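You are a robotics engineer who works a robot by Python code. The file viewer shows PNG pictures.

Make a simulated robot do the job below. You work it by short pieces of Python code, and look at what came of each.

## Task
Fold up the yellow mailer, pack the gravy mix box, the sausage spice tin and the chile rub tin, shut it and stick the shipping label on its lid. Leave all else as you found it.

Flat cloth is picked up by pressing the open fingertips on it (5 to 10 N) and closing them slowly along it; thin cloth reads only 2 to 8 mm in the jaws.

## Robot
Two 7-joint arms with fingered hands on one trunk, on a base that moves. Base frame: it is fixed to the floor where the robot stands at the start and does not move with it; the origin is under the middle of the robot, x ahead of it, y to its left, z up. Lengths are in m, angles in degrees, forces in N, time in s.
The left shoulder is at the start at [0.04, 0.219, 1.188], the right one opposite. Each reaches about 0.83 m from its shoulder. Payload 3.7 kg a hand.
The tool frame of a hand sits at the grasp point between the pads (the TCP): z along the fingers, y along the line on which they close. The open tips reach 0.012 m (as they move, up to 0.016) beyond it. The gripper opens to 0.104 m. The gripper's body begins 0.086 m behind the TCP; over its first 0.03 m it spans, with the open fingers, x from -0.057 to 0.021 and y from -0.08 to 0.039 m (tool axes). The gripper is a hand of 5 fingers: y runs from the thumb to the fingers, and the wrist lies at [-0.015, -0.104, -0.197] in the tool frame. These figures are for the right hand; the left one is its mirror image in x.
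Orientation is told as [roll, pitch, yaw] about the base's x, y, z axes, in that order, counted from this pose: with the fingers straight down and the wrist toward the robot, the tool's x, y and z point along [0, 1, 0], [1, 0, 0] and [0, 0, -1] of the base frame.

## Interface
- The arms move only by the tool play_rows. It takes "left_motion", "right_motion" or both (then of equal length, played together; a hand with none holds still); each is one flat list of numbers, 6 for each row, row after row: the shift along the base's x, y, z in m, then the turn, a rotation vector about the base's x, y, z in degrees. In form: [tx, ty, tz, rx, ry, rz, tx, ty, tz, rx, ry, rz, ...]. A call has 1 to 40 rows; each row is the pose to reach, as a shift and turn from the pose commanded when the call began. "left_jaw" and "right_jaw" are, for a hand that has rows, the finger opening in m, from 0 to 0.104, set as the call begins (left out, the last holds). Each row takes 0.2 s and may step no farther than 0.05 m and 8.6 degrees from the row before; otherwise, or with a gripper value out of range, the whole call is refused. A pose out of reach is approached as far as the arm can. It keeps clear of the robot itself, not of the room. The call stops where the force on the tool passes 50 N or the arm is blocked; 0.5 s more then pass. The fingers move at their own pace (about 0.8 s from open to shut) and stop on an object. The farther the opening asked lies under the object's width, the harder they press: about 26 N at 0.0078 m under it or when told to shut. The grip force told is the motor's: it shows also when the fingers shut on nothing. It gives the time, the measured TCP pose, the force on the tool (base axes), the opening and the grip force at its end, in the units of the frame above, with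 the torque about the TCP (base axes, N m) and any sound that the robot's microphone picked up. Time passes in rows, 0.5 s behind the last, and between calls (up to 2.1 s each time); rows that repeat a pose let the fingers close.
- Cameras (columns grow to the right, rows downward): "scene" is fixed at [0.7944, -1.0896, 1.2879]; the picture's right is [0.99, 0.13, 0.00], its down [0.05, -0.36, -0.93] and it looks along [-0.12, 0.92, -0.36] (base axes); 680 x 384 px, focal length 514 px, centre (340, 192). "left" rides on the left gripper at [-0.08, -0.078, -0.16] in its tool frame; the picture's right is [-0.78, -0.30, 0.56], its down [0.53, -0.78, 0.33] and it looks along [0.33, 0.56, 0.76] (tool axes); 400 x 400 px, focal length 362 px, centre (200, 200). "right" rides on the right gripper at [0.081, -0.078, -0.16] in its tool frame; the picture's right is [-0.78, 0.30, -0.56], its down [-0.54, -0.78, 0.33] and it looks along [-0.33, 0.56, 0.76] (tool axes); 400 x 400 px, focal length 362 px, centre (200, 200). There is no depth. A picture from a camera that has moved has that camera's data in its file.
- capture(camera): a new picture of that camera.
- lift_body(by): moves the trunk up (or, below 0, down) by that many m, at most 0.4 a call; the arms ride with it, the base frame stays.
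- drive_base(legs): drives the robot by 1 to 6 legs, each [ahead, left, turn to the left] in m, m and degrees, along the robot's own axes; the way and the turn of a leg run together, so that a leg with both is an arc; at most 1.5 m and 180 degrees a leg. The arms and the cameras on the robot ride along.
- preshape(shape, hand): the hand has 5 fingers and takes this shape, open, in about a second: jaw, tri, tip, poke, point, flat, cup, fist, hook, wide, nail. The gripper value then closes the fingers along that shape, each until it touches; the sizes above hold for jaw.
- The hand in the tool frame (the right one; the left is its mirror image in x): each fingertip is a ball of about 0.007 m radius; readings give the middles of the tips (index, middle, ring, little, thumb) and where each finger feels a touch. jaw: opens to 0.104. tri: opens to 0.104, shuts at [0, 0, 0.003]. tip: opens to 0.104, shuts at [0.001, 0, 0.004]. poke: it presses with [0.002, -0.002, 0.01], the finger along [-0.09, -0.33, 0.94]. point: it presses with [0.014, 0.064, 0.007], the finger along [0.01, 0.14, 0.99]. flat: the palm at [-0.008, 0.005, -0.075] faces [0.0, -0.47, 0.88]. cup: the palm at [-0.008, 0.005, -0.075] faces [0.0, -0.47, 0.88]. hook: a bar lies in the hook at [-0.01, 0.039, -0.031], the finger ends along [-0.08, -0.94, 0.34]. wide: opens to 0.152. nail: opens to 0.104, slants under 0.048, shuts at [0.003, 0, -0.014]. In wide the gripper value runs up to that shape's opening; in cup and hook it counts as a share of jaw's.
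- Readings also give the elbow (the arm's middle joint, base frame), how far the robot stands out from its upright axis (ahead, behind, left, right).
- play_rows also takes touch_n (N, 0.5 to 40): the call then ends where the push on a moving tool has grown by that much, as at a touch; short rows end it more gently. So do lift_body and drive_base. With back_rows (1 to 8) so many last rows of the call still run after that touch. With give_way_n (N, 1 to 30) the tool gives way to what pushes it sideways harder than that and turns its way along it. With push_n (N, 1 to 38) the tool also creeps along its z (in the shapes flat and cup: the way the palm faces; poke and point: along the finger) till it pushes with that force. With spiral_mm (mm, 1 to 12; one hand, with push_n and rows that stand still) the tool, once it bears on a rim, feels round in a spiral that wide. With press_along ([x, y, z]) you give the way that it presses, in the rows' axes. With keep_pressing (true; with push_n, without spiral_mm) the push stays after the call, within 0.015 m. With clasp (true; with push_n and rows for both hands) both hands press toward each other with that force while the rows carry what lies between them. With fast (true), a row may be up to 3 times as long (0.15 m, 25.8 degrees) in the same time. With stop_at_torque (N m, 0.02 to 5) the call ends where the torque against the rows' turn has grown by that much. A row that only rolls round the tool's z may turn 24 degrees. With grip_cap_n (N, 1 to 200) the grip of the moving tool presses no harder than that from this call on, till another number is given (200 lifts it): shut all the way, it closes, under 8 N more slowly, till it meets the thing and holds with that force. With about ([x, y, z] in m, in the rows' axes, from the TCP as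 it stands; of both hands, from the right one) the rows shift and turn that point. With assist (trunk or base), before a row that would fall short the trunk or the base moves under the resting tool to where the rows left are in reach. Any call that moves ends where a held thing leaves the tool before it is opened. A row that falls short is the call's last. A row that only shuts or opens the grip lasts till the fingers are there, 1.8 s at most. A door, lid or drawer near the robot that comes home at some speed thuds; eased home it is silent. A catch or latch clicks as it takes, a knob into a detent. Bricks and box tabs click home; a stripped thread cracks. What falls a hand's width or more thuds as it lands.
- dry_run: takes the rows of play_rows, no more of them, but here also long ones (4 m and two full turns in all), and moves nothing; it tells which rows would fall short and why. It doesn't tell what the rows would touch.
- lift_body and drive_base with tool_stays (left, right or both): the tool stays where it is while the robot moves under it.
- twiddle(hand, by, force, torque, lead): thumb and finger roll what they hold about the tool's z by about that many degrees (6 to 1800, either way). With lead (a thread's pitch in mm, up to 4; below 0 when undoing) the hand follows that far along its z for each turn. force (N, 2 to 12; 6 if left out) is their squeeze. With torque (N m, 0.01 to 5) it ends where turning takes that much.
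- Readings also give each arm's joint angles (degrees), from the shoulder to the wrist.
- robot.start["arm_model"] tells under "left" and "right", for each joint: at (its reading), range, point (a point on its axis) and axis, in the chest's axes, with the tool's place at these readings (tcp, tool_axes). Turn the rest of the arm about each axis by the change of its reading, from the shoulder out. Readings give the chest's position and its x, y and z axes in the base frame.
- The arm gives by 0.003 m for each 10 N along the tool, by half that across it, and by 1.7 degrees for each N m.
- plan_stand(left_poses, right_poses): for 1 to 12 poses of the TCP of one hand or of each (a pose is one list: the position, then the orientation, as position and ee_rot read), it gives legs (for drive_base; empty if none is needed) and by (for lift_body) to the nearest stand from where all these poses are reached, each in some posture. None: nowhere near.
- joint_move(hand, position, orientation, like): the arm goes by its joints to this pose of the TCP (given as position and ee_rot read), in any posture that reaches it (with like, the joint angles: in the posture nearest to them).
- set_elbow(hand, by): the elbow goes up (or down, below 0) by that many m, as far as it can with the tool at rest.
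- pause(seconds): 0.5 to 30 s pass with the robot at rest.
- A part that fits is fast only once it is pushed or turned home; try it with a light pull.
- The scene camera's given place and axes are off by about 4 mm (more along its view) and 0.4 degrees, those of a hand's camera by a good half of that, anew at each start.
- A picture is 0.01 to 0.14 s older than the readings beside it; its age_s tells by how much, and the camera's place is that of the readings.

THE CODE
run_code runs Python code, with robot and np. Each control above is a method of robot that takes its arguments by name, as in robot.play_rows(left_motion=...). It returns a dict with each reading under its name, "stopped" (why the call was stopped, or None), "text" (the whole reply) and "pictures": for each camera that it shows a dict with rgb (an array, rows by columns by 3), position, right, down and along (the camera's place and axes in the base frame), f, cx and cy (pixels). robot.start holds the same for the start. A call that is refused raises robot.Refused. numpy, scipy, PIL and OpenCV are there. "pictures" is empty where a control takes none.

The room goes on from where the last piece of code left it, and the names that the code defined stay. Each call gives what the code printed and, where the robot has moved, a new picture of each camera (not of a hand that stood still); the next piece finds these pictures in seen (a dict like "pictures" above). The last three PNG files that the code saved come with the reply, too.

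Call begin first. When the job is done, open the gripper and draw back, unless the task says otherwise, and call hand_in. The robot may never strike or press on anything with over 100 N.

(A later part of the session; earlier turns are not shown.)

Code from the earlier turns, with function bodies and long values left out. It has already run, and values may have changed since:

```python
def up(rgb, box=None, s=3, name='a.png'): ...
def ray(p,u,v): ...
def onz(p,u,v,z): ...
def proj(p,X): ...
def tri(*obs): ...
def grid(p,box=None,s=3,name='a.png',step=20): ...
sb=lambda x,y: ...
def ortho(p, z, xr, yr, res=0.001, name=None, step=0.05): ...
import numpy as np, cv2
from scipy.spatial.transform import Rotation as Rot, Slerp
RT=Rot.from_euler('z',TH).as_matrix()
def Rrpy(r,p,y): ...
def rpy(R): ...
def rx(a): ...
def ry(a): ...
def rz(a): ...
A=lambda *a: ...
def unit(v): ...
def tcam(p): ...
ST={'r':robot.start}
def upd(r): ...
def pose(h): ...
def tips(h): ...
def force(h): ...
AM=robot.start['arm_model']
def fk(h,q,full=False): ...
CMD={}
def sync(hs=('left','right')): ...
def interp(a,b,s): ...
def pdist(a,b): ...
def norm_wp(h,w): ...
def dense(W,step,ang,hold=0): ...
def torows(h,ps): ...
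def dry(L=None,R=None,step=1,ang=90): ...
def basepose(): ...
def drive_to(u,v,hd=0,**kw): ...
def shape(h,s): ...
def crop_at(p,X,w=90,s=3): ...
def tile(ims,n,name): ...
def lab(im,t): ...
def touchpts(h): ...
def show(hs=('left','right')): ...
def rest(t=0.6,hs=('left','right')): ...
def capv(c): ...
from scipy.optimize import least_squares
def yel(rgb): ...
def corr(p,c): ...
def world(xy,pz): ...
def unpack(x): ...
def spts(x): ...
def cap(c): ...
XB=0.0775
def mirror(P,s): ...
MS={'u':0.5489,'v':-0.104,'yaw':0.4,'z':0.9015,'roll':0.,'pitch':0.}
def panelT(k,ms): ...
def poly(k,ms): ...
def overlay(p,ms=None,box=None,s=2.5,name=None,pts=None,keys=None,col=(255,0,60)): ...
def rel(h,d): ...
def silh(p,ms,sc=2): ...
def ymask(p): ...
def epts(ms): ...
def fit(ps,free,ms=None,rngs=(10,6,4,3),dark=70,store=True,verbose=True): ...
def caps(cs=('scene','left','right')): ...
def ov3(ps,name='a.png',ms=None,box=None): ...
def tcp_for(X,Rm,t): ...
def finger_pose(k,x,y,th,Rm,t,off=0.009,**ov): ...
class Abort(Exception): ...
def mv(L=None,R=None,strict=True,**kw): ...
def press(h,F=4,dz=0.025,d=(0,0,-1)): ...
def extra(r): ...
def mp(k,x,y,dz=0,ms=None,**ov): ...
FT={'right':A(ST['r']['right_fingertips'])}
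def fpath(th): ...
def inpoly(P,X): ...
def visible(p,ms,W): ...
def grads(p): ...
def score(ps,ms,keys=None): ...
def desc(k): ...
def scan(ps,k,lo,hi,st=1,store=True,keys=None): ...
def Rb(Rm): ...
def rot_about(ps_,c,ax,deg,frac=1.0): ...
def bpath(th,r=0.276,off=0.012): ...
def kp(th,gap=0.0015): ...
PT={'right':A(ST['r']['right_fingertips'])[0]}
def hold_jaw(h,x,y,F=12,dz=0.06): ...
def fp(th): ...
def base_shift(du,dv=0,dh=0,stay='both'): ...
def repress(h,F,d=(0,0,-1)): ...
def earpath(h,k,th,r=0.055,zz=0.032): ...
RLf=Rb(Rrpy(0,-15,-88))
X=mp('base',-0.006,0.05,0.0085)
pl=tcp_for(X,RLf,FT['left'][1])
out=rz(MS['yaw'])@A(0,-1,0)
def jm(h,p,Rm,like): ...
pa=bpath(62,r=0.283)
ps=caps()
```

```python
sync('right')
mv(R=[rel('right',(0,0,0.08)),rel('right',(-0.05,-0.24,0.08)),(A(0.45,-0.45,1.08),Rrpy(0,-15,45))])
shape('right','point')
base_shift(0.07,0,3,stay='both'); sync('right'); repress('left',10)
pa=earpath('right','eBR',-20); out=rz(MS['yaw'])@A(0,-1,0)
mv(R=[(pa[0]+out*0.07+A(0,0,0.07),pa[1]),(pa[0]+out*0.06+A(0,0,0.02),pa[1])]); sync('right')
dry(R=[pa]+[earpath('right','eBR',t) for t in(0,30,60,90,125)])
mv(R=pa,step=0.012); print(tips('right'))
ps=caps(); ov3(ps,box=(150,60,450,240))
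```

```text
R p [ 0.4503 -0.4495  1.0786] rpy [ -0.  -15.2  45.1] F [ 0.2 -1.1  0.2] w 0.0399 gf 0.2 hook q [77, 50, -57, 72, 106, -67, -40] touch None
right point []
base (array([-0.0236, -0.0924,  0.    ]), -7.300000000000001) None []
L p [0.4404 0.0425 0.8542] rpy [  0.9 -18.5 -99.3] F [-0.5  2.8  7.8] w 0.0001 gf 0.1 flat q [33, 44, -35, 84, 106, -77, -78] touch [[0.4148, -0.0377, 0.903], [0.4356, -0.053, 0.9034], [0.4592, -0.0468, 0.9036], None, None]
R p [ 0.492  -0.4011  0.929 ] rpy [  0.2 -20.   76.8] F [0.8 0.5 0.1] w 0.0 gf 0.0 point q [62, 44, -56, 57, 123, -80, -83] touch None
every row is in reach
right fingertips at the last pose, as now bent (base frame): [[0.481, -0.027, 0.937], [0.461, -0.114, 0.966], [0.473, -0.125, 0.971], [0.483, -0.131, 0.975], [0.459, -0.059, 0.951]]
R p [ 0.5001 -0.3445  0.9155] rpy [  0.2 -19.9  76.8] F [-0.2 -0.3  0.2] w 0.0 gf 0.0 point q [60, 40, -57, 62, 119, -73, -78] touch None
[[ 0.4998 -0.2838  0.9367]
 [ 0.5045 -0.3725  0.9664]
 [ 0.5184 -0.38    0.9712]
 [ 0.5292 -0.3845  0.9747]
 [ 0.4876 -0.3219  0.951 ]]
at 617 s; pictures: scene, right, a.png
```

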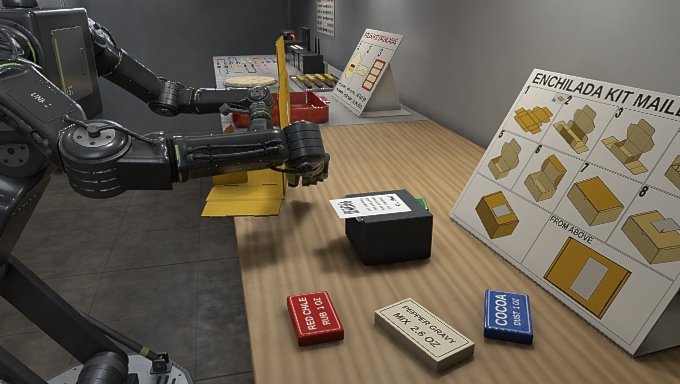

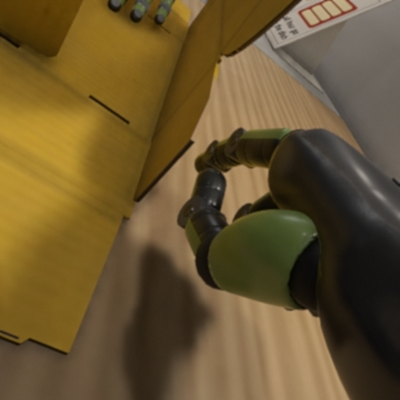

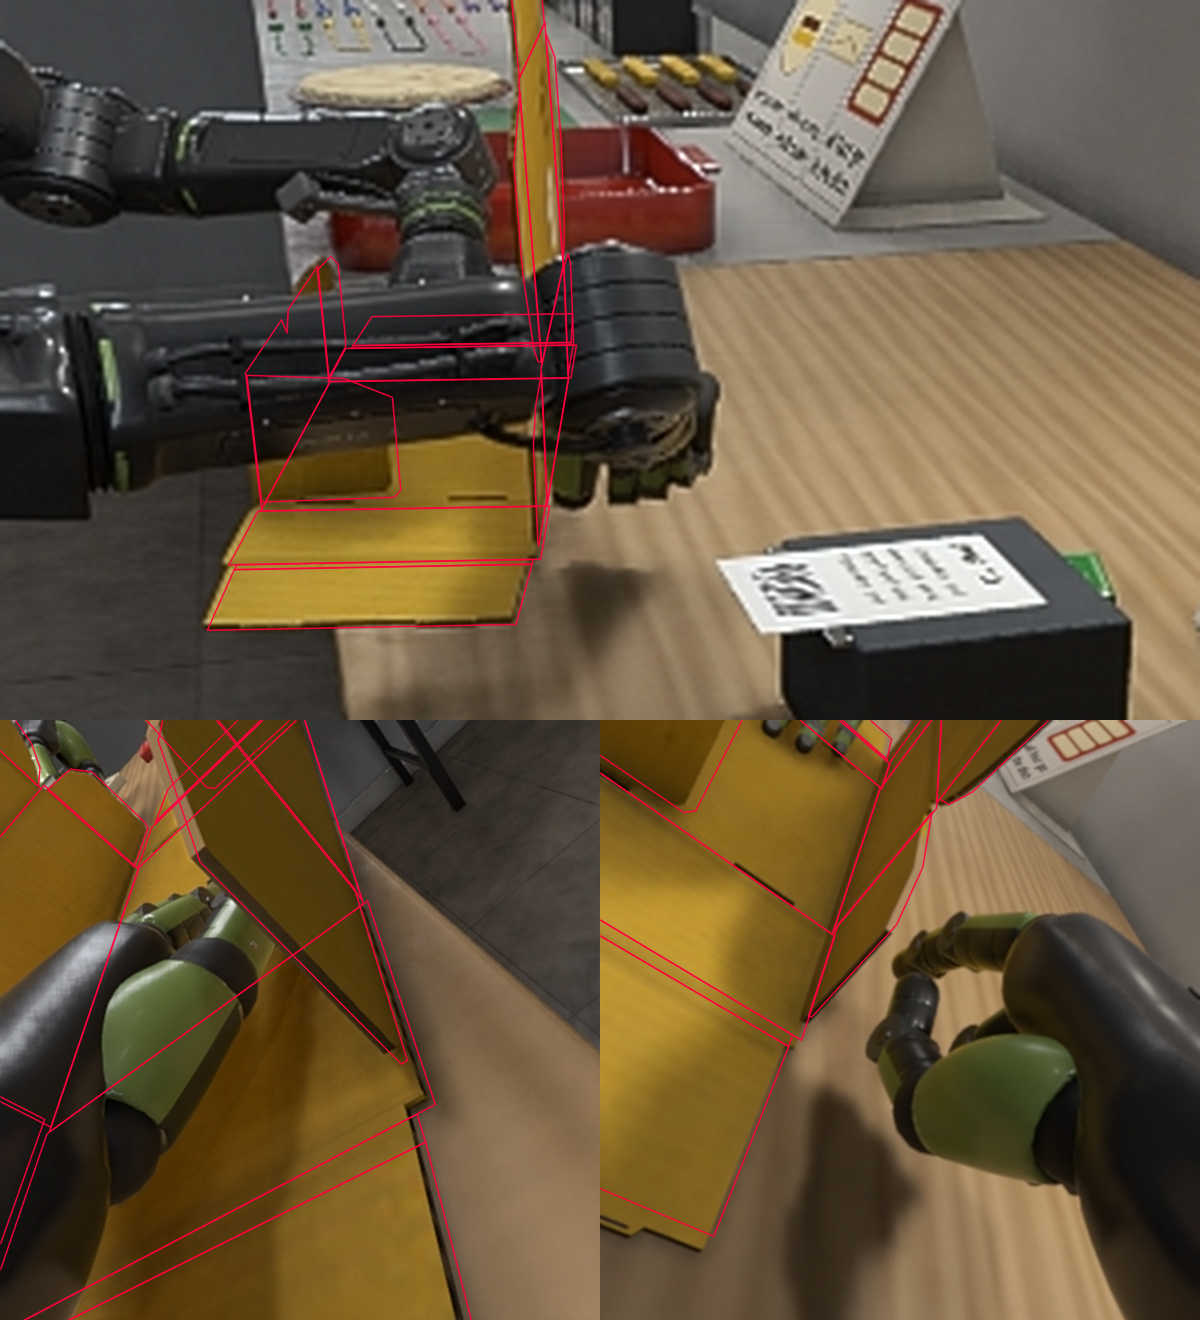

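```python
fit(ps,['u','v','yaw'],dark=60,rngs=(4,3))
mv(R=[earpath('right','eBR',t) for t in np.linspace(-10,60,8)],step=0.008,hold=2); show('left')
mv(R=[earpath('right','eBR',t) for t in np.linspace(70,123,6)],step=0.008,hold=2); show('left')
ps=caps(); scan(ps[1:],'eBR',100,135); a=[overlay(p,s=1.5) for p in ps[1:]]
pe=CMD['right']
mv(R=[earpath('right','eBR',112),earpath('right','eBR',95),earpath('right','eBR',75)],step=0.008)
mv(R=CMD['right'][0]+out*0.05+A(-0.02,0,0.03),step=0.012,hold=2)
ps=caps(); MS['eBR']=90; fit(ps,['u','v','yaw'],dark=60,rngs=(4,3)); scan(ps[1:],'eBR',75,105); scan(ps,'B',78,95,0.5); scan(ps[1:],'eFR',80,105)
tile(a+[overlay(p,s=1.5) for p in ps[1:]],2,'a.png')
```

```text
fit {'u': 0.4302, 'v': -0.1062, 'yaw': -11.7} n [122, 53, 29] med 0.64
R p [ 0.4182 -0.3209  0.9143] rpy [  0.  -20.1  62.7] F [ 0.3 -1.1 -0.3] w 0.0 gf 0.1 point q [48, 60, -57, 100, 112, -45, -54] touch [[0.4312, -0.2539, 0.9328], None, None, None, None]
L p [0.4403 0.0393 0.8552] rpy [  1.  -18.5 -99.4] F [-0.3  0.4  9.7] w 0.0957 gf 0.0 flat q [33, 44, -35, 84, 106, -77, -78] touch [[0.414, -0.0407, 0.9027], [0.4345, -0.056, 0.9026], None, None, None]
R p [ 0.4017 -0.2536  0.9157] rpy [  0.2 -19.9  41.1] F [-0.4 -0.9 -0.1] w 0.0 gf 0.0 point q [44, 58, -62, 122, 51, -35, 16] touch [[0.4456, -0.2003, 0.9349], None, None, None, None]
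L p [0.4405 0.0395 0.8551] rpy [  0.7 -18.6 -99.2] F [-0.3  0.4  9.7] w 0.0001 gf 0.0 flat q [34, 44, -35, 84, 106, -77, -77] touch [[0.4151, -0.0409, 0.903], [0.4353, -0.055, 0.9024], [0.4588, -0.0495, 0.9033], None, None]
scan eBR [(125.0, 7.1), (122.0, 7.1), (127.0, 7.0), (109.0, 5.4)] med 5.6
R p [ 0.4085 -0.3061  0.915 ] rpy [  0.1 -19.9  57.4] F [-0.2 -0.5 -0.4] w 0.0 gf 0.0 point q [51, 63, -65, 107, 106, -36, -42] touch None
R p [ 0.3773 -0.355   0.9453] rpy [  0.1 -19.8  57.3] F [-0.1 -0.1  0.2] w 0.0 gf 0.1 point q [49, 74, -61, 111, 118, -39, -52] touch None
fit {'u': 0.4304, 'v': -0.1074, 'yaw': -11.7} n [180, 43, 20] med 1.08
scan eBR [(80.0, 7.9), (94.0, 5.6), (105.0, 4.7)] med 5.7
scan B [(87.5, 64.5), (85.0, 55.8), (83.5, 54.1)] med 52.3
scan eFR [(100.0, 3.3), (80.0, 3.3), (102.0, 3.3), (92.0, 3.2)] med 3.1
at 629 s; pictures: scene, right, a.png
```

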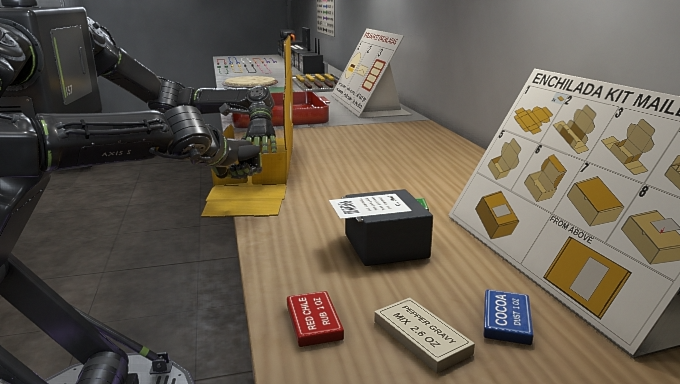

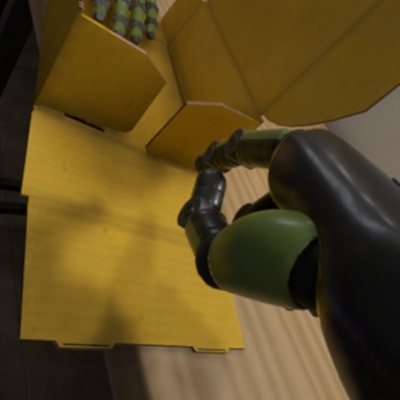

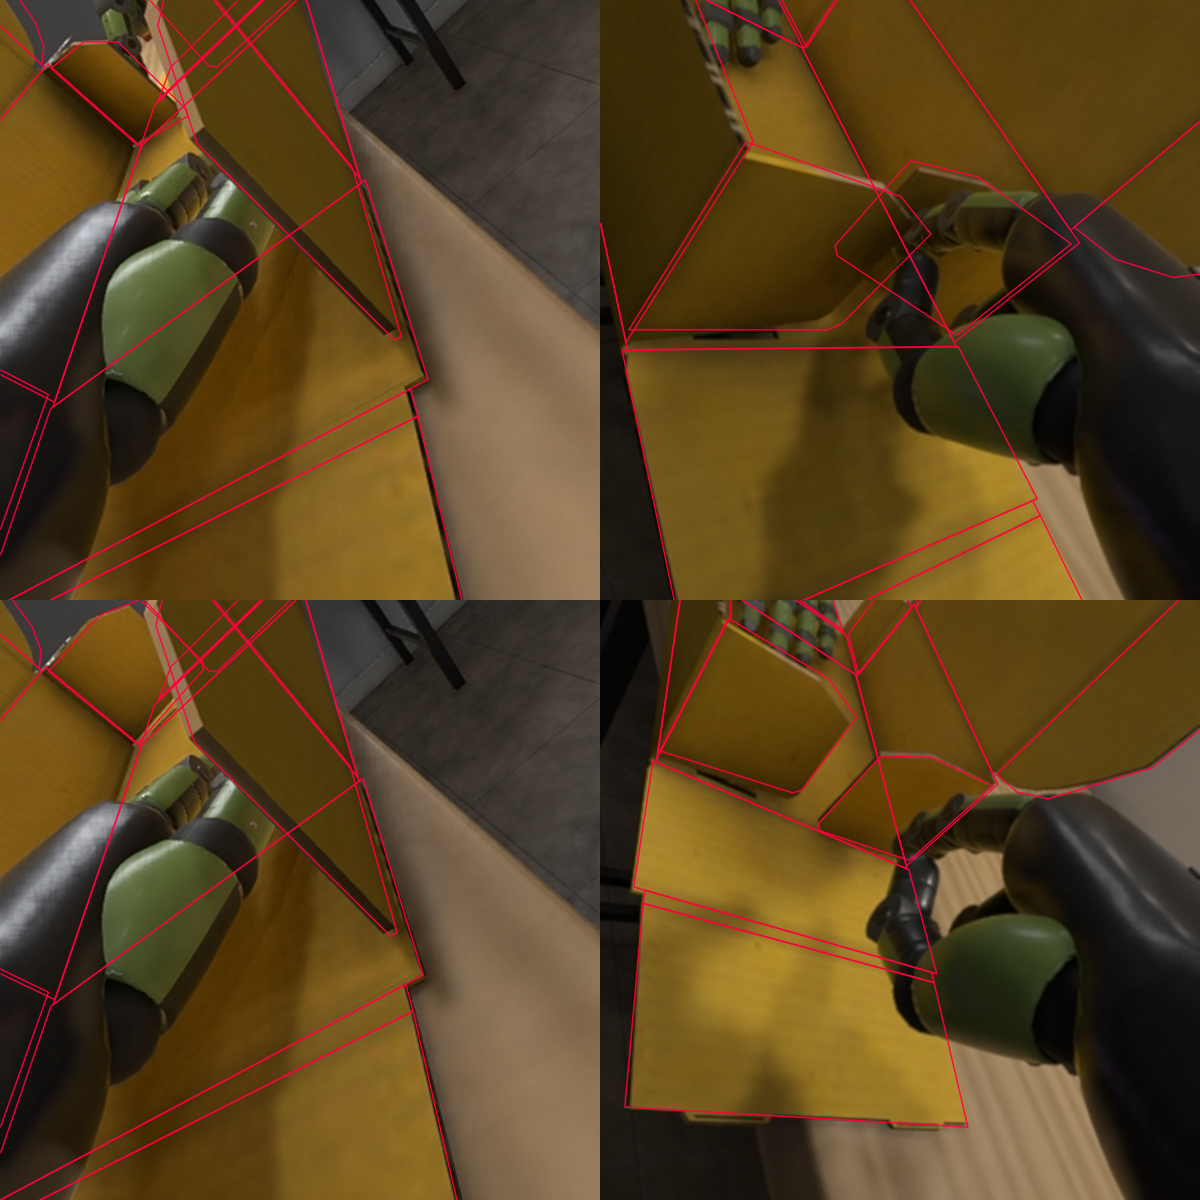

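```python
MS.update(eFR=96,eBR=81)
def earpath(h,k,th,r=0.055,zz=0.030):
    s=1 if k[-1]=='L' else -1; front=k[1]=='F'
    X=mp(k,(-1 if front else 1)*(XB+zz),s*(0.115+r),-0.009,**{k:th})
    yaw=np.interp(th,[0,125],[42,90]) if front else np.interp(th,[0,30,125],[88,85,72])
    Rm=Rb(Rrpy(0,-18 if front else -20,-s*yaw)); return (tcp_for(X,Rm,PT[h]),Rm)
mv(R=earpath('right','eBR',62),step=0.012)
mv(R=[earpath('right','eBR',t) for t in np.linspace(70,127,7)],step=0.008,hold=4); show('left')
ps=caps(); scan(ps[1:],'eBR',105,140); a=[overlay(p,s=1.5) for p in ps[1:]]
mv(R=[earpath('right','eBR',t) for t in (118,108,98,88,78)],step=0.008,hold=2)
ps=caps(); scan(ps[1:],'eBR',75,105); a.append(overlay(ps[2],s=1.5))
mv(R=CMD['right'][0]+out*0.05+A(-0.02,0,0.04),step=0.012,hold=2)
ps=caps(); scan(ps[1:],'eBR',75,105); scan(ps,'B',78,95,0.5); scan(ps[2:],'eFR',80,105)
tile(a+[overlay(ps[2],s=1.5)],2,'a.png')
```

```text
R p [ 0.4254 -0.3211  0.9153] rpy [ -0.3 -20.   68.9] F [0.4 0.1 0. ] w 0.0 gf 0.0 point q [52, 57, -61, 94, 118, -51, -63] touch None
R p [ 0.4235 -0.2598  0.9157] rpy [  0.  -20.   60.2] F [-0.5 -0.8  0.2] w 0.0 gf 0.1 point q [56, 56, -69, 106, 100, -36, -37] touch [[0.4466, -0.1963, 0.9348], None, None, None, None]
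L p [0.4404 0.0395 0.8551] rpy [  0.9 -18.4 -99.2] F [-0.3  0.3  9.2] w 0.0958 gf 0.1 flat q [33, 44, -35, 84, 106, -77, -78] touch [[0.4146, -0.0409, 0.9029], [0.4366, -0.056, 0.9036], [0.459, -0.0503, 0.903], None, None]
scan eBR [(126.0, 6.4), (134.0, 6.2), (139.0, 5.7), (109.0, 5.5)] med 5.6
R p [ 0.418  -0.3064  0.916 ] rpy [ -0.2 -19.9  66.7] F [-0.  -0.3 -0.2] w 0.0 gf 0.0 point q [52, 58, -62, 99, 115, -46, -58] touch None
scan eBR [(88.0, 7.8), (86.0, 7.8), (94.0, 7.2), (100.0, 6.5)] med 6.5
R p [ 0.3881 -0.3562  0.9557] rpy [ -0.2 -19.9  66.7] F [-0.3 -0.1 -0. ] w 0.0 gf 0.1 point q [52, 68, -59, 102, 124, -51, -62] touch None
scan eBR [(91.0, 7.9), (94.0, 7.6), (105.0, 6.6), (102.0, 6.5)] med 6.7
scan B [(85.5, 65.6), (81.5, 56.1), (93.5, 49.4)] med 53.3
scan eFR [(80.0, 3.6), (95.0, 3.2), (101.0, 3.1), (90.0, 3.0)] med 3.0
at 640 s; pictures: scene, right, a.png
```

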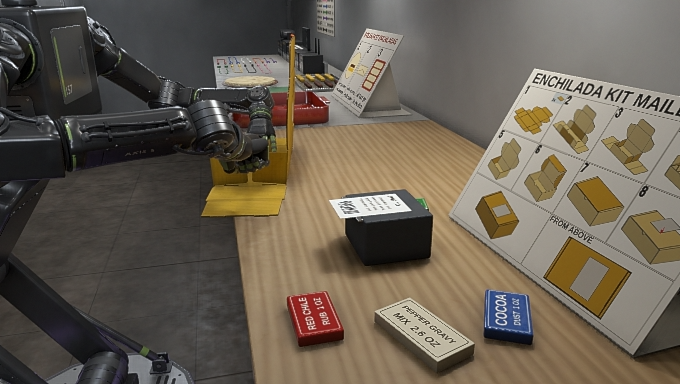

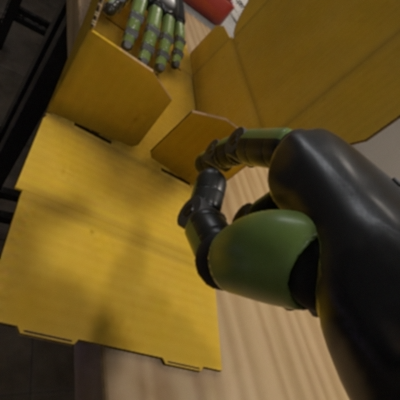

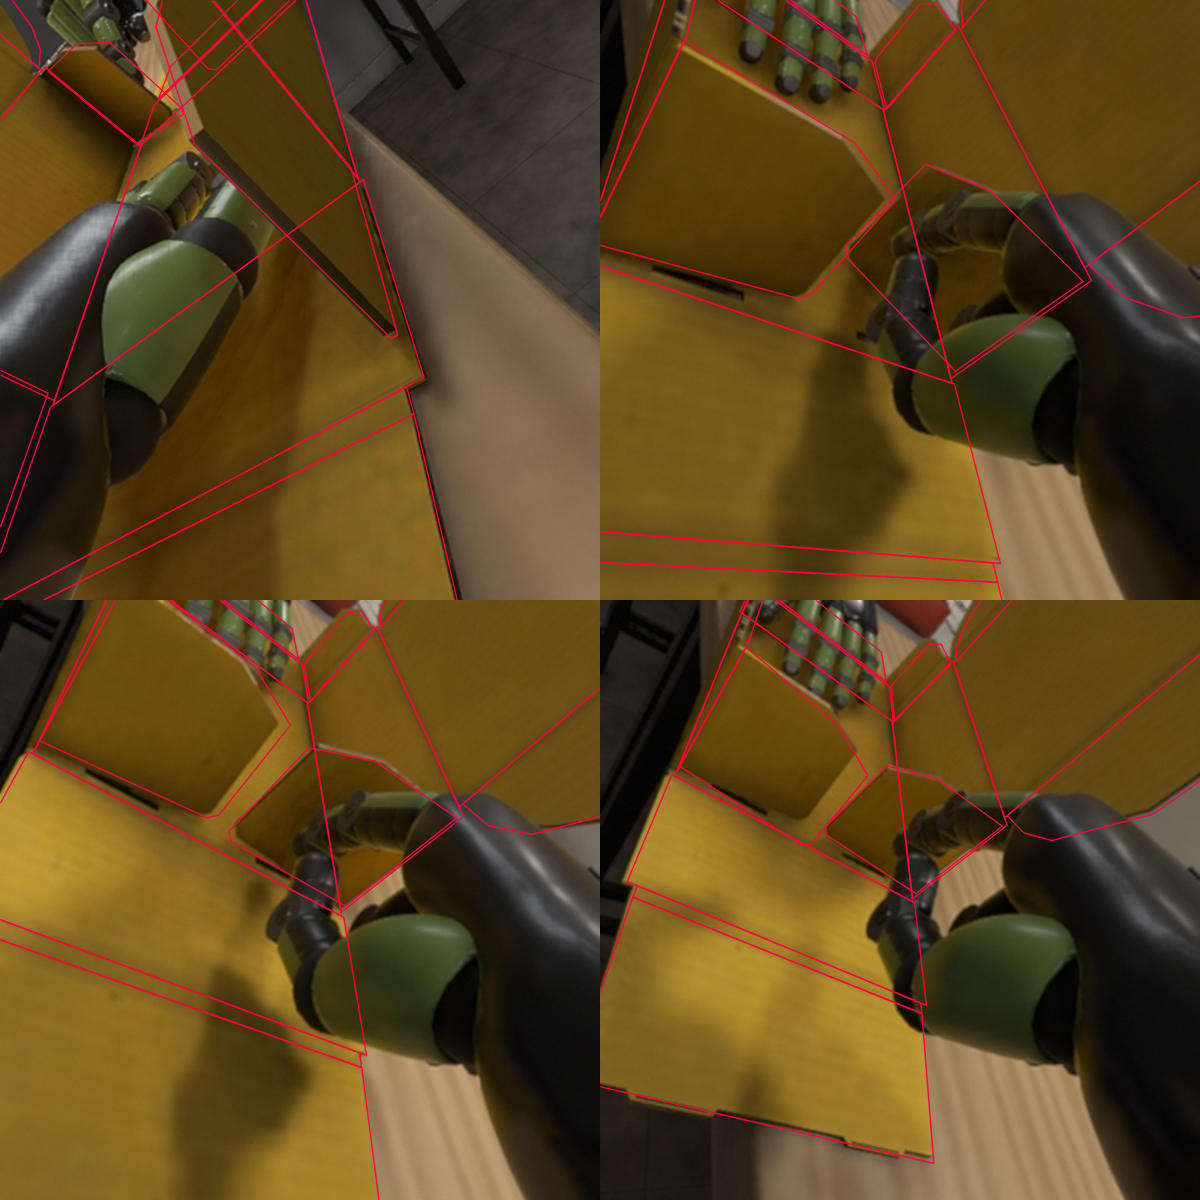

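```python
MS.update(eFR=93,eBR=90,B=85.5,F=88)
sync()
mv(R=[rel('right',(-0.02,-0.05,0.05)),(A(0.27,-0.50,0.98),Rb(Rrpy(0,-35,60)))],L=rel('left',(0,0,0.025)),step=0.02)
shape('right','flat'); sync()
ps=caps(); fit(ps,['u','v','yaw'],dark=60,rngs=(4,3))
RLf=Rb(Rrpy(0,-13,-88)); X=mp('base',-0.004,-0.005,0.0085); pl=tcp_for(X,RLf,FT['left'][1])
mv(L=(pl+A(0,0,0.014),RLf),step=0.012); press('left',10)
def spath(h,th,r=0.135,x=None,off=0.009):
    s=1 if h=='left' else -1; n='L' if s>0 else 'R'
    x=np.interp(th,[15,70],[-0.052,-0.02]) if x is None else x
    X=mp('I'+n,x,s*(0.1195+r),-off,**{'S'+n:th})
    Rm=Rb(Rrpy(0,np.interp(th,[10,90],[-42,-25]),-s*np.interp(th,[15,70],[62,82]))); return (tcp_for(X,Rm,FT[h][1]),Rm)
p1=spath('right',0,off=0.018); p0=(p1[0]-p1[1]@unit(A(0,0.77,0.64))*0.055,p1[1]); print(p0[0],p1[0])
print(p1[0]+FT['right']@p1[1].T)
dry(R=[p0,p1]+[spath('right',t) for t in(10,30,60,90)])
ps=caps(); ov3(ps,box=(150,60,450,240))
```

```text
L p [0.4398 0.0425 0.8745] rpy [  0.4 -16.7 -99. ] F [ 0.1 -0.1  0.2] w 0.0001 gf 0.1 flat q [36, 46, -35, 87, 105, -78, -73] touch None
R p [ 0.2698 -0.4991  0.9796] rpy [  0.4 -35.1  47.9] F [-0.1 -0.2  0.8] w 0.0 gf 0.1 point q [92, 107, -112, 107, 165, -51, -99] touch None
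right flat []
fit {'u': 0.4308, 'v': -0.1031, 'yaw': -11.5} n [296, 54, 90] med 0.71
L p [ 0.4336 -0.0078  0.8812] rpy [  0.2 -13.2 -99.5] F [-0.3  0.1  0. ] w 0.0001 gf 0.1 flat q [39, 41, -39, 92, 98, -76, -63] touch None
L p [ 0.4328 -0.0104  0.8606] rpy [  0.8 -15.3 -99.7] F [-0.3  0.7  9.8] w 0.0958 gf 0.1 flat q [36, 40, -39, 90, 99, -74, -68] touch [[0.4063, -0.093, 0.9031], [0.4274, -0.1072, 0.9048], [0.4496, -0.1007, 0.9036], None, None]
[ 0.2432 -0.4277  0.7965] [ 0.2782 -0.3854  0.7986]
[[ 0.3043 -0.3355  0.881 ]
 [ 0.3289 -0.3421  0.8835]
 [ 0.3386 -0.3615  0.8774]
 [ 0.3406 -0.3956  0.8768]
 [ 0.2537 -0.3515  0.8705]]
right hand would fall short: row 1, 2, 3, 4, 5, 6 (row 1: joint 2, 3 at its end (1 is at the shoulder); short by 0.085 m and 3.0 degrees; another posture of the arm reaches the last pose; with assist the robot looks for a place from which the rows are in reach)
right fingertips at the last pose, as now bent (base frame): [[0.417, -0.083, 1.038], [0.44, -0.072, 1.032], [0.462, -0.079, 1.038], [0.485, -0.104, 1.04], [0.391, -0.129, 1.041]]
at 653 s; pictures: scene, right, left, a.png
```

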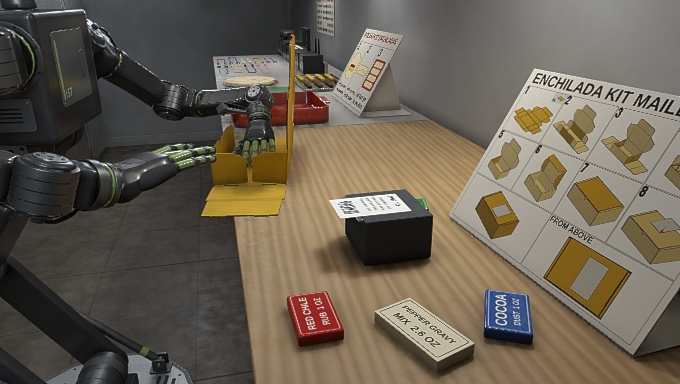

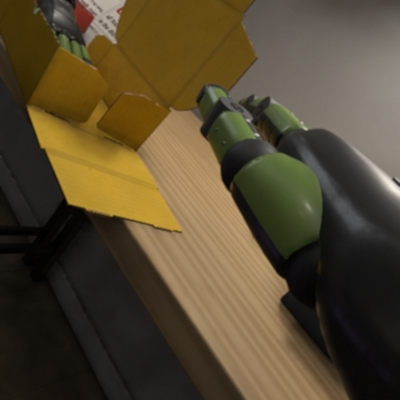

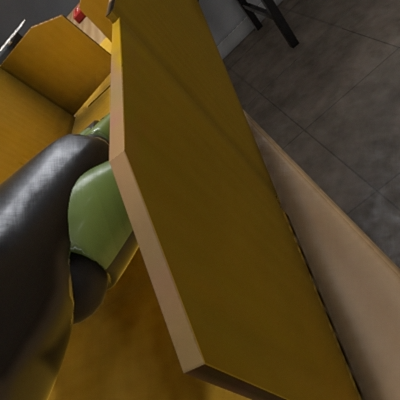

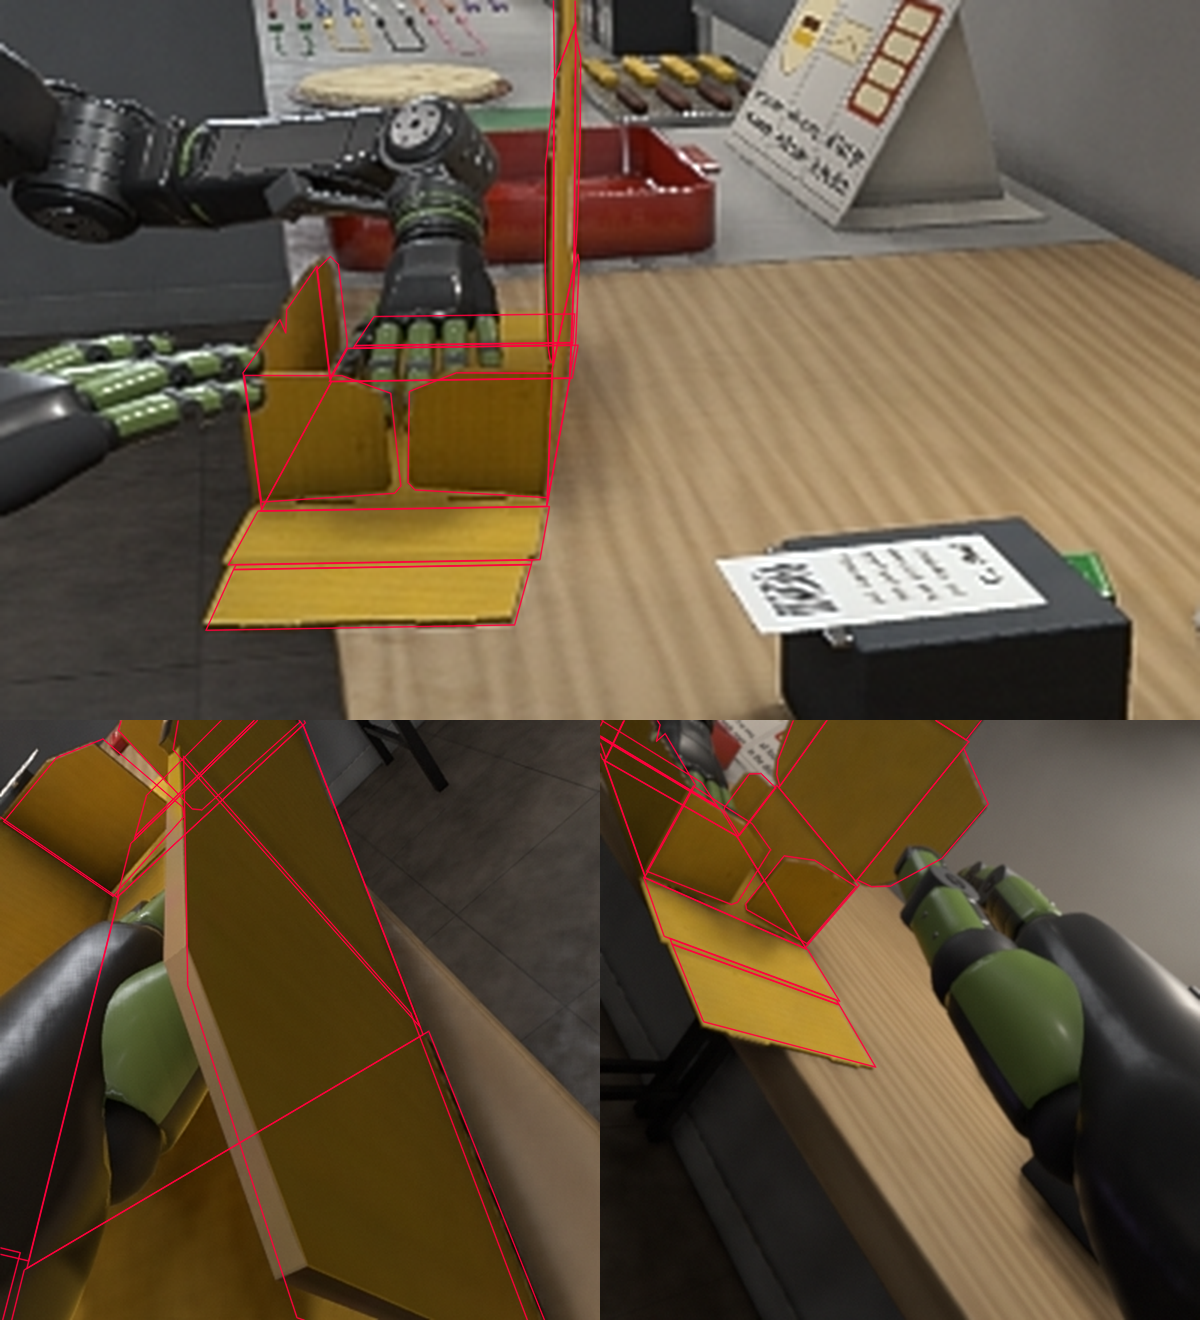

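```python
def chest():
    r=ST['r']; return RT.T@A(r['chest position']), RT.T@A(r['chest axes']).T
def fkw(h,q,ch=None):
    c,Rc=ch or chest(); p,Rm,pts,_=fk(h,q,True); return c+Rc@p,Rc@Rm,pts@Rc.T+c
LIM=A(AM['right']['range'])
def ik(h,ps_,q0,ch=None,w=0.002):
    q0=np.clip(A(q0),LIM[:,0]+1,LIM[:,1]-1)
    def f(q):
        p,Rm,_=fkw(h,q,ch); return np.r_[(p-ps_[0])*100,Rot.from_matrix(Rm@ps_[1].T).as_rotvec()*20,(q-q0)*w]
    s=least_squares(f,q0,bounds=(LIM[:,0],LIM[:,1]),max_nfev=60); return s.x,np.linalg.norm(s.fun[:6])
def margin(q): return float(np.min(np.minimum(q-LIM[:,0],LIM[:,1]-q)))
SEEDS=[[10,40,-20,100,20,-50,0],[50,60,-50,100,70,-70,0],[0,30,0,100,100,-60,-90],[30,50,-40,90,120,-60,-90],[-10,40,-60,110,-60,-50,80],[70,30,-70,90,50,-70,50],[30,40,-40,90,-60,60,90],[-20,30,20,110,90,-70,-80]]
def postures(h,path,ch=None):
    out=[]
    for sd in SEEDS:
        q,e=ik(h,path[0],sd,ch)
        if e>0.5: continue
        q0=q; m=margin(q); ok=True
        for ps_ in path[1:]:
            q,e=ik(h,ps_,q,ch); m=min(m,margin(q)); ok&=e<0.5
        print(q0.round(),'->',q.round(),'margin',round(m),ok,'elbow',fkw(h,q0,ch)[2][3].round(2),fkw(h,q,ch)[2][3].round(2))
pup=(p0[0]+A(0,0,0.10),p0[1])
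postures('right',[pup,p0,p1]+[spath('right',t) for t in(10,30,60,90)])
```

```text
[ -4.  98. -52. 109.  30.  51.  25.] -> [ 51.  72. -59. 114. -53.  45. 119.] margin 30 True elbow [-0.04 -0.63  1.22] [ 0.04 -0.62  1.12]
[-28.  33.  33. 109. 118. -75. -79.] -> [ 18.  41.  -4. 114.  97. -80. -45.] margin 30 True elbow [-0.14 -0.48  0.95] [ 0.05 -0.53  0.96]
[-33.  40.  30. 109. 125. -67. -84.] -> [ 19.  48. -10. 114. 102. -73. -47.] margin 30 True elbow [-0.16 -0.5   0.98] [ 0.04 -0.55  0.99]
[ 47.  96. -97. 109.  21.  49.  32.] -> [ 82.  74. -97. 114. -39.  38. 108.] margin 30 True elbow [-0.07 -0.62  1.2 ] [ 0.05 -0.62  1.17]
[-32.  38.  31. 109. -57.  69.  98.] -> [ 18.  46.  -8. 114. -80.  75. 134.] margin 30 True elbow [-0.15 -0.5   0.97] [ 0.04 -0.55  0.98]
[-24.  28.  36. 109. 113. -80. -76.] -> [ 17.  36.  -0. 114.  94. -85. -45.] margin 30 True elbow [-0.13 -0.46  0.93] [ 0.06 -0.51  0.95]
at 653 s; pictures: none, as the robot has not moved
```

```python
print(ST['r']['right_elbow'])
r=upd(robot.set_elbow(hand='right',by=-0.25)); sync('right'); show('right'); print(ST['r']['right_elbow'],extra(r))
dry(R=[pup,p0,p1]+[spath('right',t) for t in(10,30,60,90)])
```

```text
[0.1006, -0.615, 1.1765]
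R p [ 0.2689 -0.4994  0.9809] rpy [  0.5 -35.   47.9] F [ 0.1  0.7 -0.5] w 0.0962 gf 0.1 flat q [169, 141, -136, 107, 110, -89, -58] touch None
[0.117, -0.5055, 0.9492] ['right hand out of reach, approached as far as the arm can: row 1']
right hand would fall short: row 2, 3, 4, 5, 6, 7 (row 2: joint 2, 3 at its end (1 is at the shoulder); short by 0.101 m and 0.0 degrees; another posture of the arm reaches the last pose; with assist the robot looks for a place from which the rows are in reach)
right fingertips at the last pose, as now bent (base frame): [[0.418, -0.082, 1.037], [0.441, -0.071, 1.031], [0.463, -0.079, 1.037], [0.486, -0.104, 1.039], [0.391, -0.129, 1.04]]
at 656 s; pictures: scene
```

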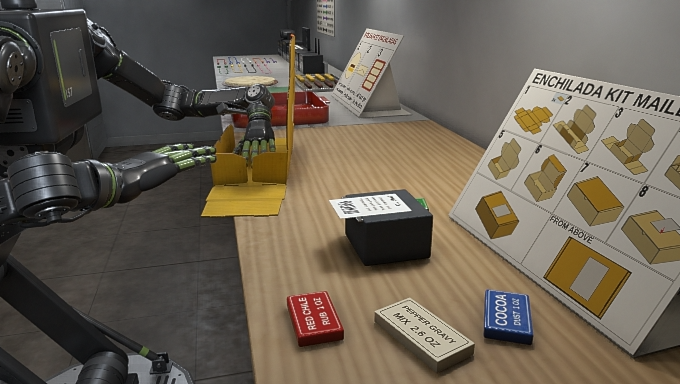

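```python
upd(robot.set_elbow(hand='right',by=0.18)); sync('right'); show('right')
mv(R=(A(0.12,-0.68,1.02),Rrpy(0,-35,10)),strict=False)
tgt=(A(0.12,-0.66,0.98),Rrpy(0,-35,20))
q,e=ik('right',tgt,[-28,40,33,100,110,-70,-70]); print(q,e)
jm('right',*tgt,q); show('left')
dry(R=[pup,p0,p1]+[spath('right',t) for t in(10,30,60,90)])
```

```text
R p [ 0.2689 -0.4993  0.9811] rpy [  0.3 -35.2  47.8] F [ 0.6  0.3 -0.2] w 0.0962 gf 0.2 flat q [119, 112, -129, 107, 150, -55, -87] touch None
R p [ 0.1224 -0.6789  1.0176] rpy [  0.2 -35.3  10. ] F [-0.2 -0.3 -0.4] w 0.0962 gf 0.0 flat q [107, 140, -102, 99, 145, -59, -77] touch None
[-41.415   36.5788  75.4542  93.9671 121.206  -84.4861 -69.0132] 0.0004343138092851113
R p [ 0.1207 -0.6588  0.9795] rpy [  0.1 -35.   19.9] F [ 0.7  0.1 -0.4] w 0.0962 gf 0.0 flat q [-43, 37, 76, 95, 123, -84, -69] touch None
None []
L p [ 0.4315 -0.0093  0.8607] rpy [  0.9 -15.2 -99.7] F [1.9 0.8 9.8] w 0.0 gf 0.0 flat q [37, 41, -39, 90, 99, -74, -67] touch [[0.4057, -0.0926, 0.9037], [0.4255, -0.1068, 0.9035], None, None, None]
every row is in reach
right fingertips at the last pose, as now bent (base frame): [[0.417, -0.084, 1.038], [0.44, -0.073, 1.032], [0.462, -0.081, 1.038], [0.485, -0.105, 1.04], [0.39, -0.131, 1.041]]
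at 667 s; pictures: scene, right, left
```

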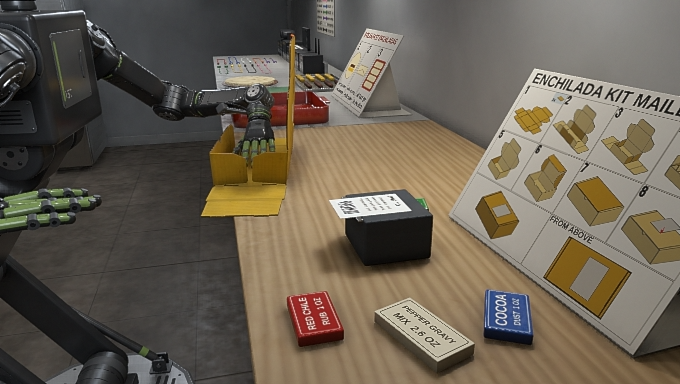

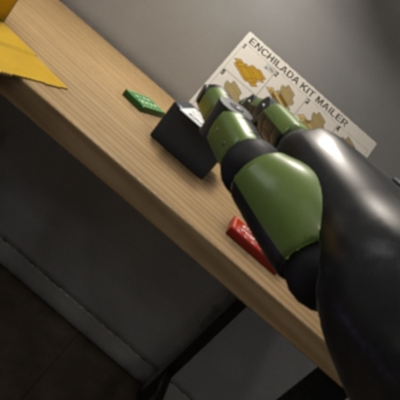

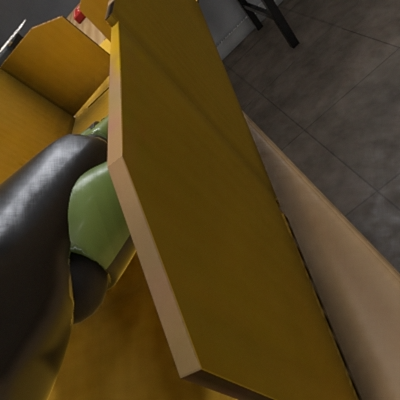

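```python
mv(R=[(p0[0]+A(-0.05,-0.08,0.0),p0[1]),p0]); sync('right'); mv(R=p1,step=0.012); print(tips('right')); repress('left',10)
for a,b in ((0,15),(15,35),(35,60)):
    mv(R=[spath('right',t) for t in np.linspace(a,b,5)[1:]],step=0.01,hold=2); show('left')
    if not touchpts('right'): break
ps=caps(); MS.update(SR=54,TR=4,IR=4); scan(ps,'SR',40,70); ov3(ps,box=(150,60,450,240))
```

```text
R p [ 0.2417 -0.4292  0.7983] rpy [ -0.1 -42.2  50.5] F [-0.5 -0.5 -0.7] w 0.0962 gf 0.0 flat q [-21, 23, 30, 94, 109, -83, -93] touch None
R p [ 0.2791 -0.3847  0.7971] rpy [ -0.4 -41.7  50.7] F [ 0.5  0.1 -0.2] w 0.0962 gf 0.0 flat q [-18, 20, 24, 98, 104, -77, -89] touch None
[[ 0.3047 -0.3345  0.8791]
 [ 0.3296 -0.3401  0.8775]
 [ 0.3409 -0.3615  0.8804]
 [ 0.3419 -0.3944  0.8748]
 [ 0.2549 -0.351   0.8694]]
L p [ 0.4331 -0.0087  0.8601] rpy [  0.7 -15.3 -99.7] F [ 0.5 -0.8 11. ] w 0.0959 gf 0.1 flat q [37, 40, -39, 90, 99, -74, -68] touch [[0.4064, -0.0904, 0.9028], [0.4262, -0.1061, 0.9021], None, None, None]
R p [ 0.2781 -0.384   0.8426] rpy [ -0.2 -41.   50.5] F [-0.3  0.1 -0.6] w 0.0962 gf 0.1 flat q [-19, 22, 26, 107, 103, -76, -80] touch [[0.3105, -0.3319, 0.9277], None, None, None, None]
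L p [ 0.433  -0.0087  0.8601] rpy [  0.7 -15.4 -99.7] F [-0.1 -0.9 11. ] w 0.0 gf 0.0 flat q [37, 40, -39, 90, 99, -74, -68] touch [None, [0.4271, -0.1054, 0.903], None, None, None]
R p [ 0.2968 -0.3816  0.8922] rpy [  0.  -36.6  57.5] F [ 0.1 -0.5 -1.2] w 0.0 gf 0.1 flat q [-12, 31, 22, 110, 103, -79, -69] touch [[0.3219, -0.3142, 0.9724], None, None, None, None]
L p [ 0.4331 -0.0087  0.86  ] rpy [  0.7 -15.3 -99.8] F [-0.1 -0.6 11. ] w 0.0 gf 0.0 flat q [36, 40, -39, 90, 99, -74, -68] touch [None, [0.4268, -0.1066, 0.9028], None, None, None]
R p [ 0.3258 -0.3593  0.9401] rpy [  0.  -31.3  66.7] F [-0.4 -0.5 -0.6] w 0.0 gf 0.1 flat q [3, 38, 12, 110, 102, -83, -58] touch [None, [0.3665, -0.2815, 1.0196], None, None, None]
L p [ 0.4334 -0.0083  0.8596] rpy [  0.7 -15.3 -99.7] F [ 0.1  0.  10.8] w 0.0959 gf 0.1 flat q [36, 40, -39, 90, 99, -74, -68] touch [[0.4068, -0.0917, 0.9025], [0.4264, -0.1064, 0.9032], None, None, None]
scan SR [(60.0, 27.7), (53.0, 21.8), (67.0, 21.0), (70.0, 21.0)] med 20.9
at 680 s; pictures: scene, right, left, a.png
```

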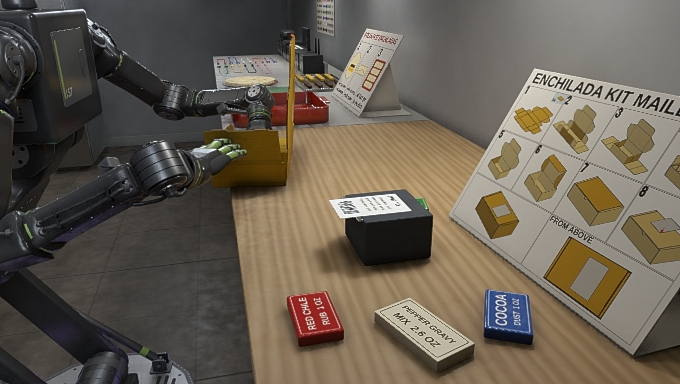

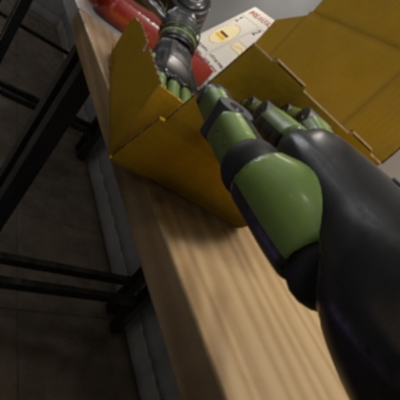

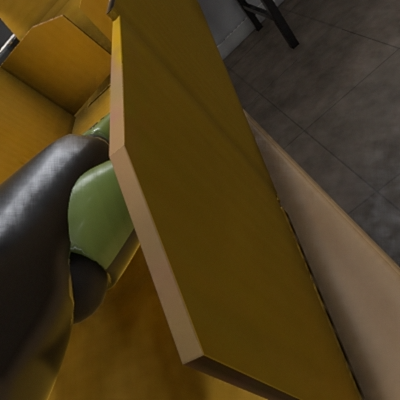

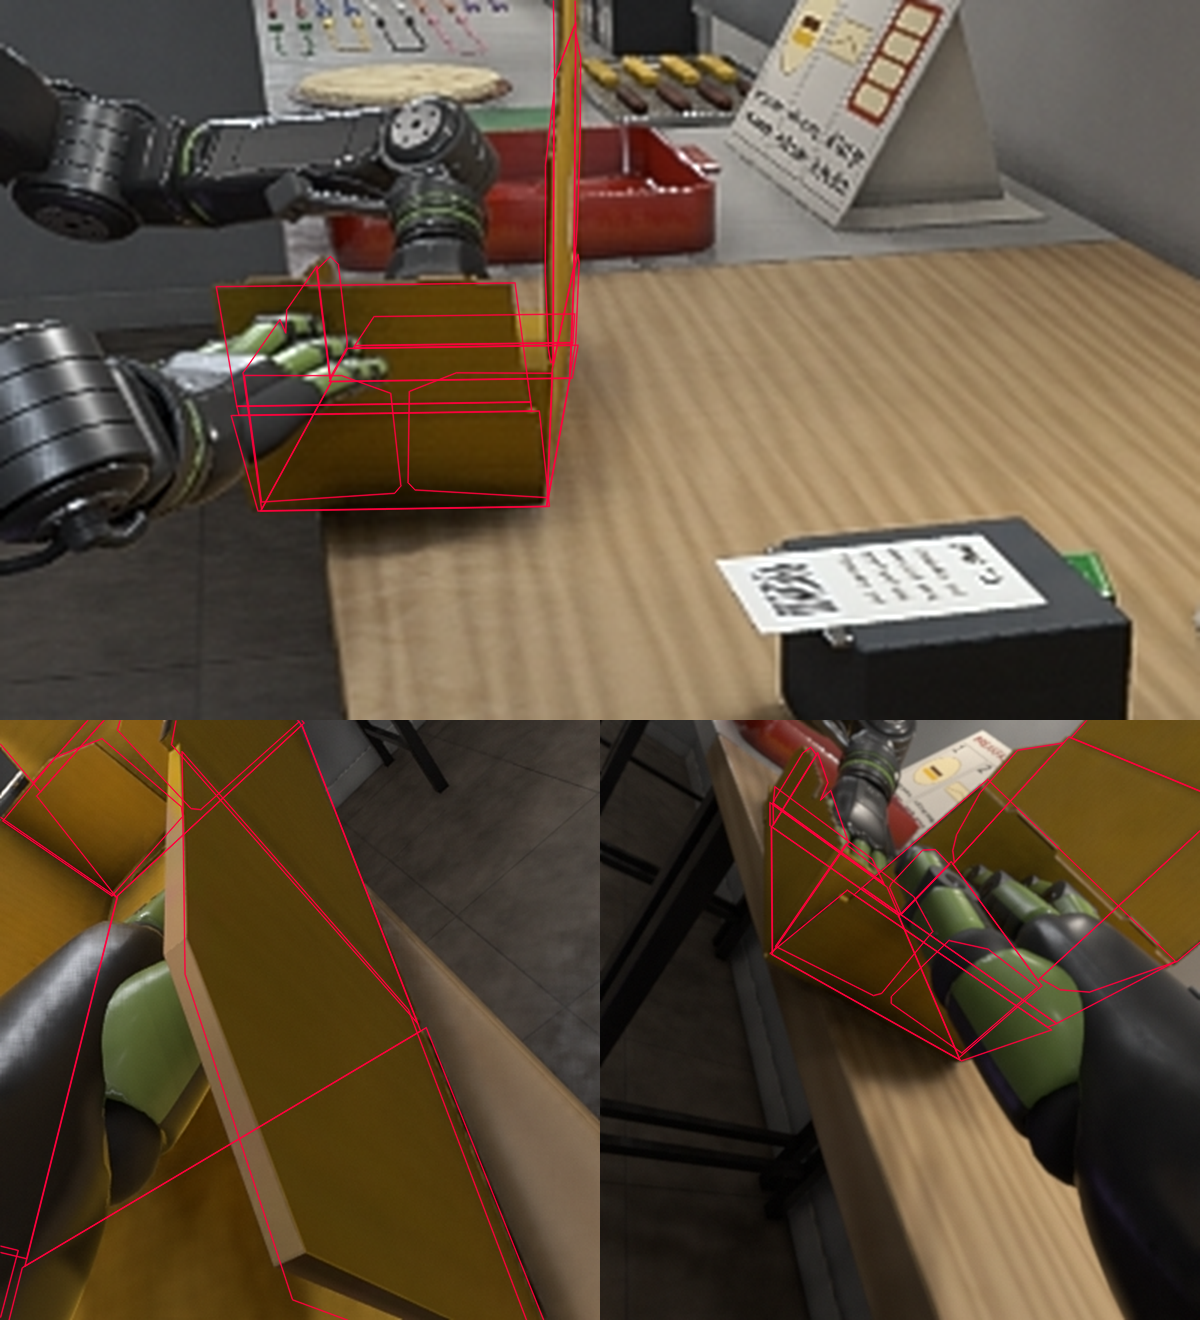

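```python
def rpath(h,ph,r=0.056,x=-0.015,off=0.009,S=90.5,fr=0.5):
    s=1 if h=='left' else -1; n='L' if s>0 else 'R'
    X=mp('I'+n,x,s*(0.2035+r),-off,**{'S'+n:S,'T'+n:ph*fr,'I'+n:ph*(1-fr)})
    Rm=Rb(Rrpy(0,np.interp(ph,[0,45,90,135],[-25,-10,6,24]),-s*84)); return (tcp_for(X,Rm,FT[h][1]),Rm)
mv(R=[spath('right',t) for t in (66,72,78,84,90)],step=0.01,hold=2); show('left')
ims=[]
for a,b in ((0,25),(25,60),(60,95)):
    mv(R=[rpath('right',t) for t in np.linspace(a,b,5)[1:]],step=0.008,hold=2); show('left')
    ps=caps(); ms={**MS,'SR':90,'TR':b/2,'IR':b/2}; ims+= [overlay(ps[0],ms,box=(190,80,340,230),s=3.3,keys=['SR','TR','IR','F','B']),overlay(ps[2],ms,s=1.25,keys=['SR','TR','IR','F','B'])]
    if np.linalg.norm(force('right'))>8: break
tile(ims[0::2]+ims[1::2],3,'a.png')
```

```text
R p [ 0.3473 -0.2962  0.9747] rpy [  0.1 -24.9  70.4] F [-0.1 -0.5 -0.3] w 0.0 gf 0.1 flat q [18, 37, -3, 115, 94, -83, -44] touch [None, [0.3842, -0.2083, 1.0397], None, None, None]
L p [ 0.4333 -0.0089  0.8599] rpy [  0.8 -15.5 -99.9] F [-0.4 -0.7 11.3] w 0.0 gf 0.1 flat q [37, 40, -39, 90, 99, -74, -68] touch [[0.4069, -0.0923, 0.9024], [0.4267, -0.1058, 0.9022], None, None, None]
R p [ 0.3573 -0.2865  0.9912] rpy [  0.2 -16.7  72.5] F [-0.8 -1.2  0.8] w 0.0 gf 0.1 flat q [29, 38, -11, 114, 90, -88, -36] touch [None, [0.3973, -0.1939, 1.0355], None, None, None]
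L p [ 0.4333 -0.0087  0.8605] rpy [  0.8 -15.6 -99.9] F [-0.5  0.3 12.2] w 0.0 gf 0.0 flat q [36, 40, -39, 90, 99, -74, -68] touch [[0.4068, -0.0908, 0.9028], [0.4263, -0.1059, 0.9034], None, None, None]
R p [ 0.3621 -0.2657  0.9927] rpy [-0.  -4.8 72.3] F [ 0.  -0.7  1.6] w 0.0 gf 0.0 flat q [40, 35, -23, 115, 82, -94, -26] touch [None, [0.4051, -0.164, 1.0208], None, None, None]
L p [ 0.4334 -0.0086  0.8596] rpy [  0.7 -15.3 -99.7] F [-0.8 -0.9 10.9] w 0.0 gf 0.0 flat q [36, 40, -39, 90, 99, -74, -68] touch [None, [0.4273, -0.1061, 0.9026], None, None, None]
R p [ 0.3625 -0.2533  0.9832] rpy [ 0.2  8.2 72.5] F [ 0.2 -0.   1.6] w 0.0 gf 0.1 flat q [49, 32, -34, 114, 76, -101, -19] touch [None, [0.4057, -0.1551, 0.9809], None, None, None]
L p [ 0.4334 -0.0084  0.8596] rpy [  0.8 -15.2 -99.9] F [-0.7 -0.7 10.8] w 0.0 gf 0.0 flat q [36, 40, -39, 90, 99, -74, -68] touch [None, [0.427, -0.1059, 0.9029], None, None, None]
at 689 s; pictures: scene, right, left, a.png
```

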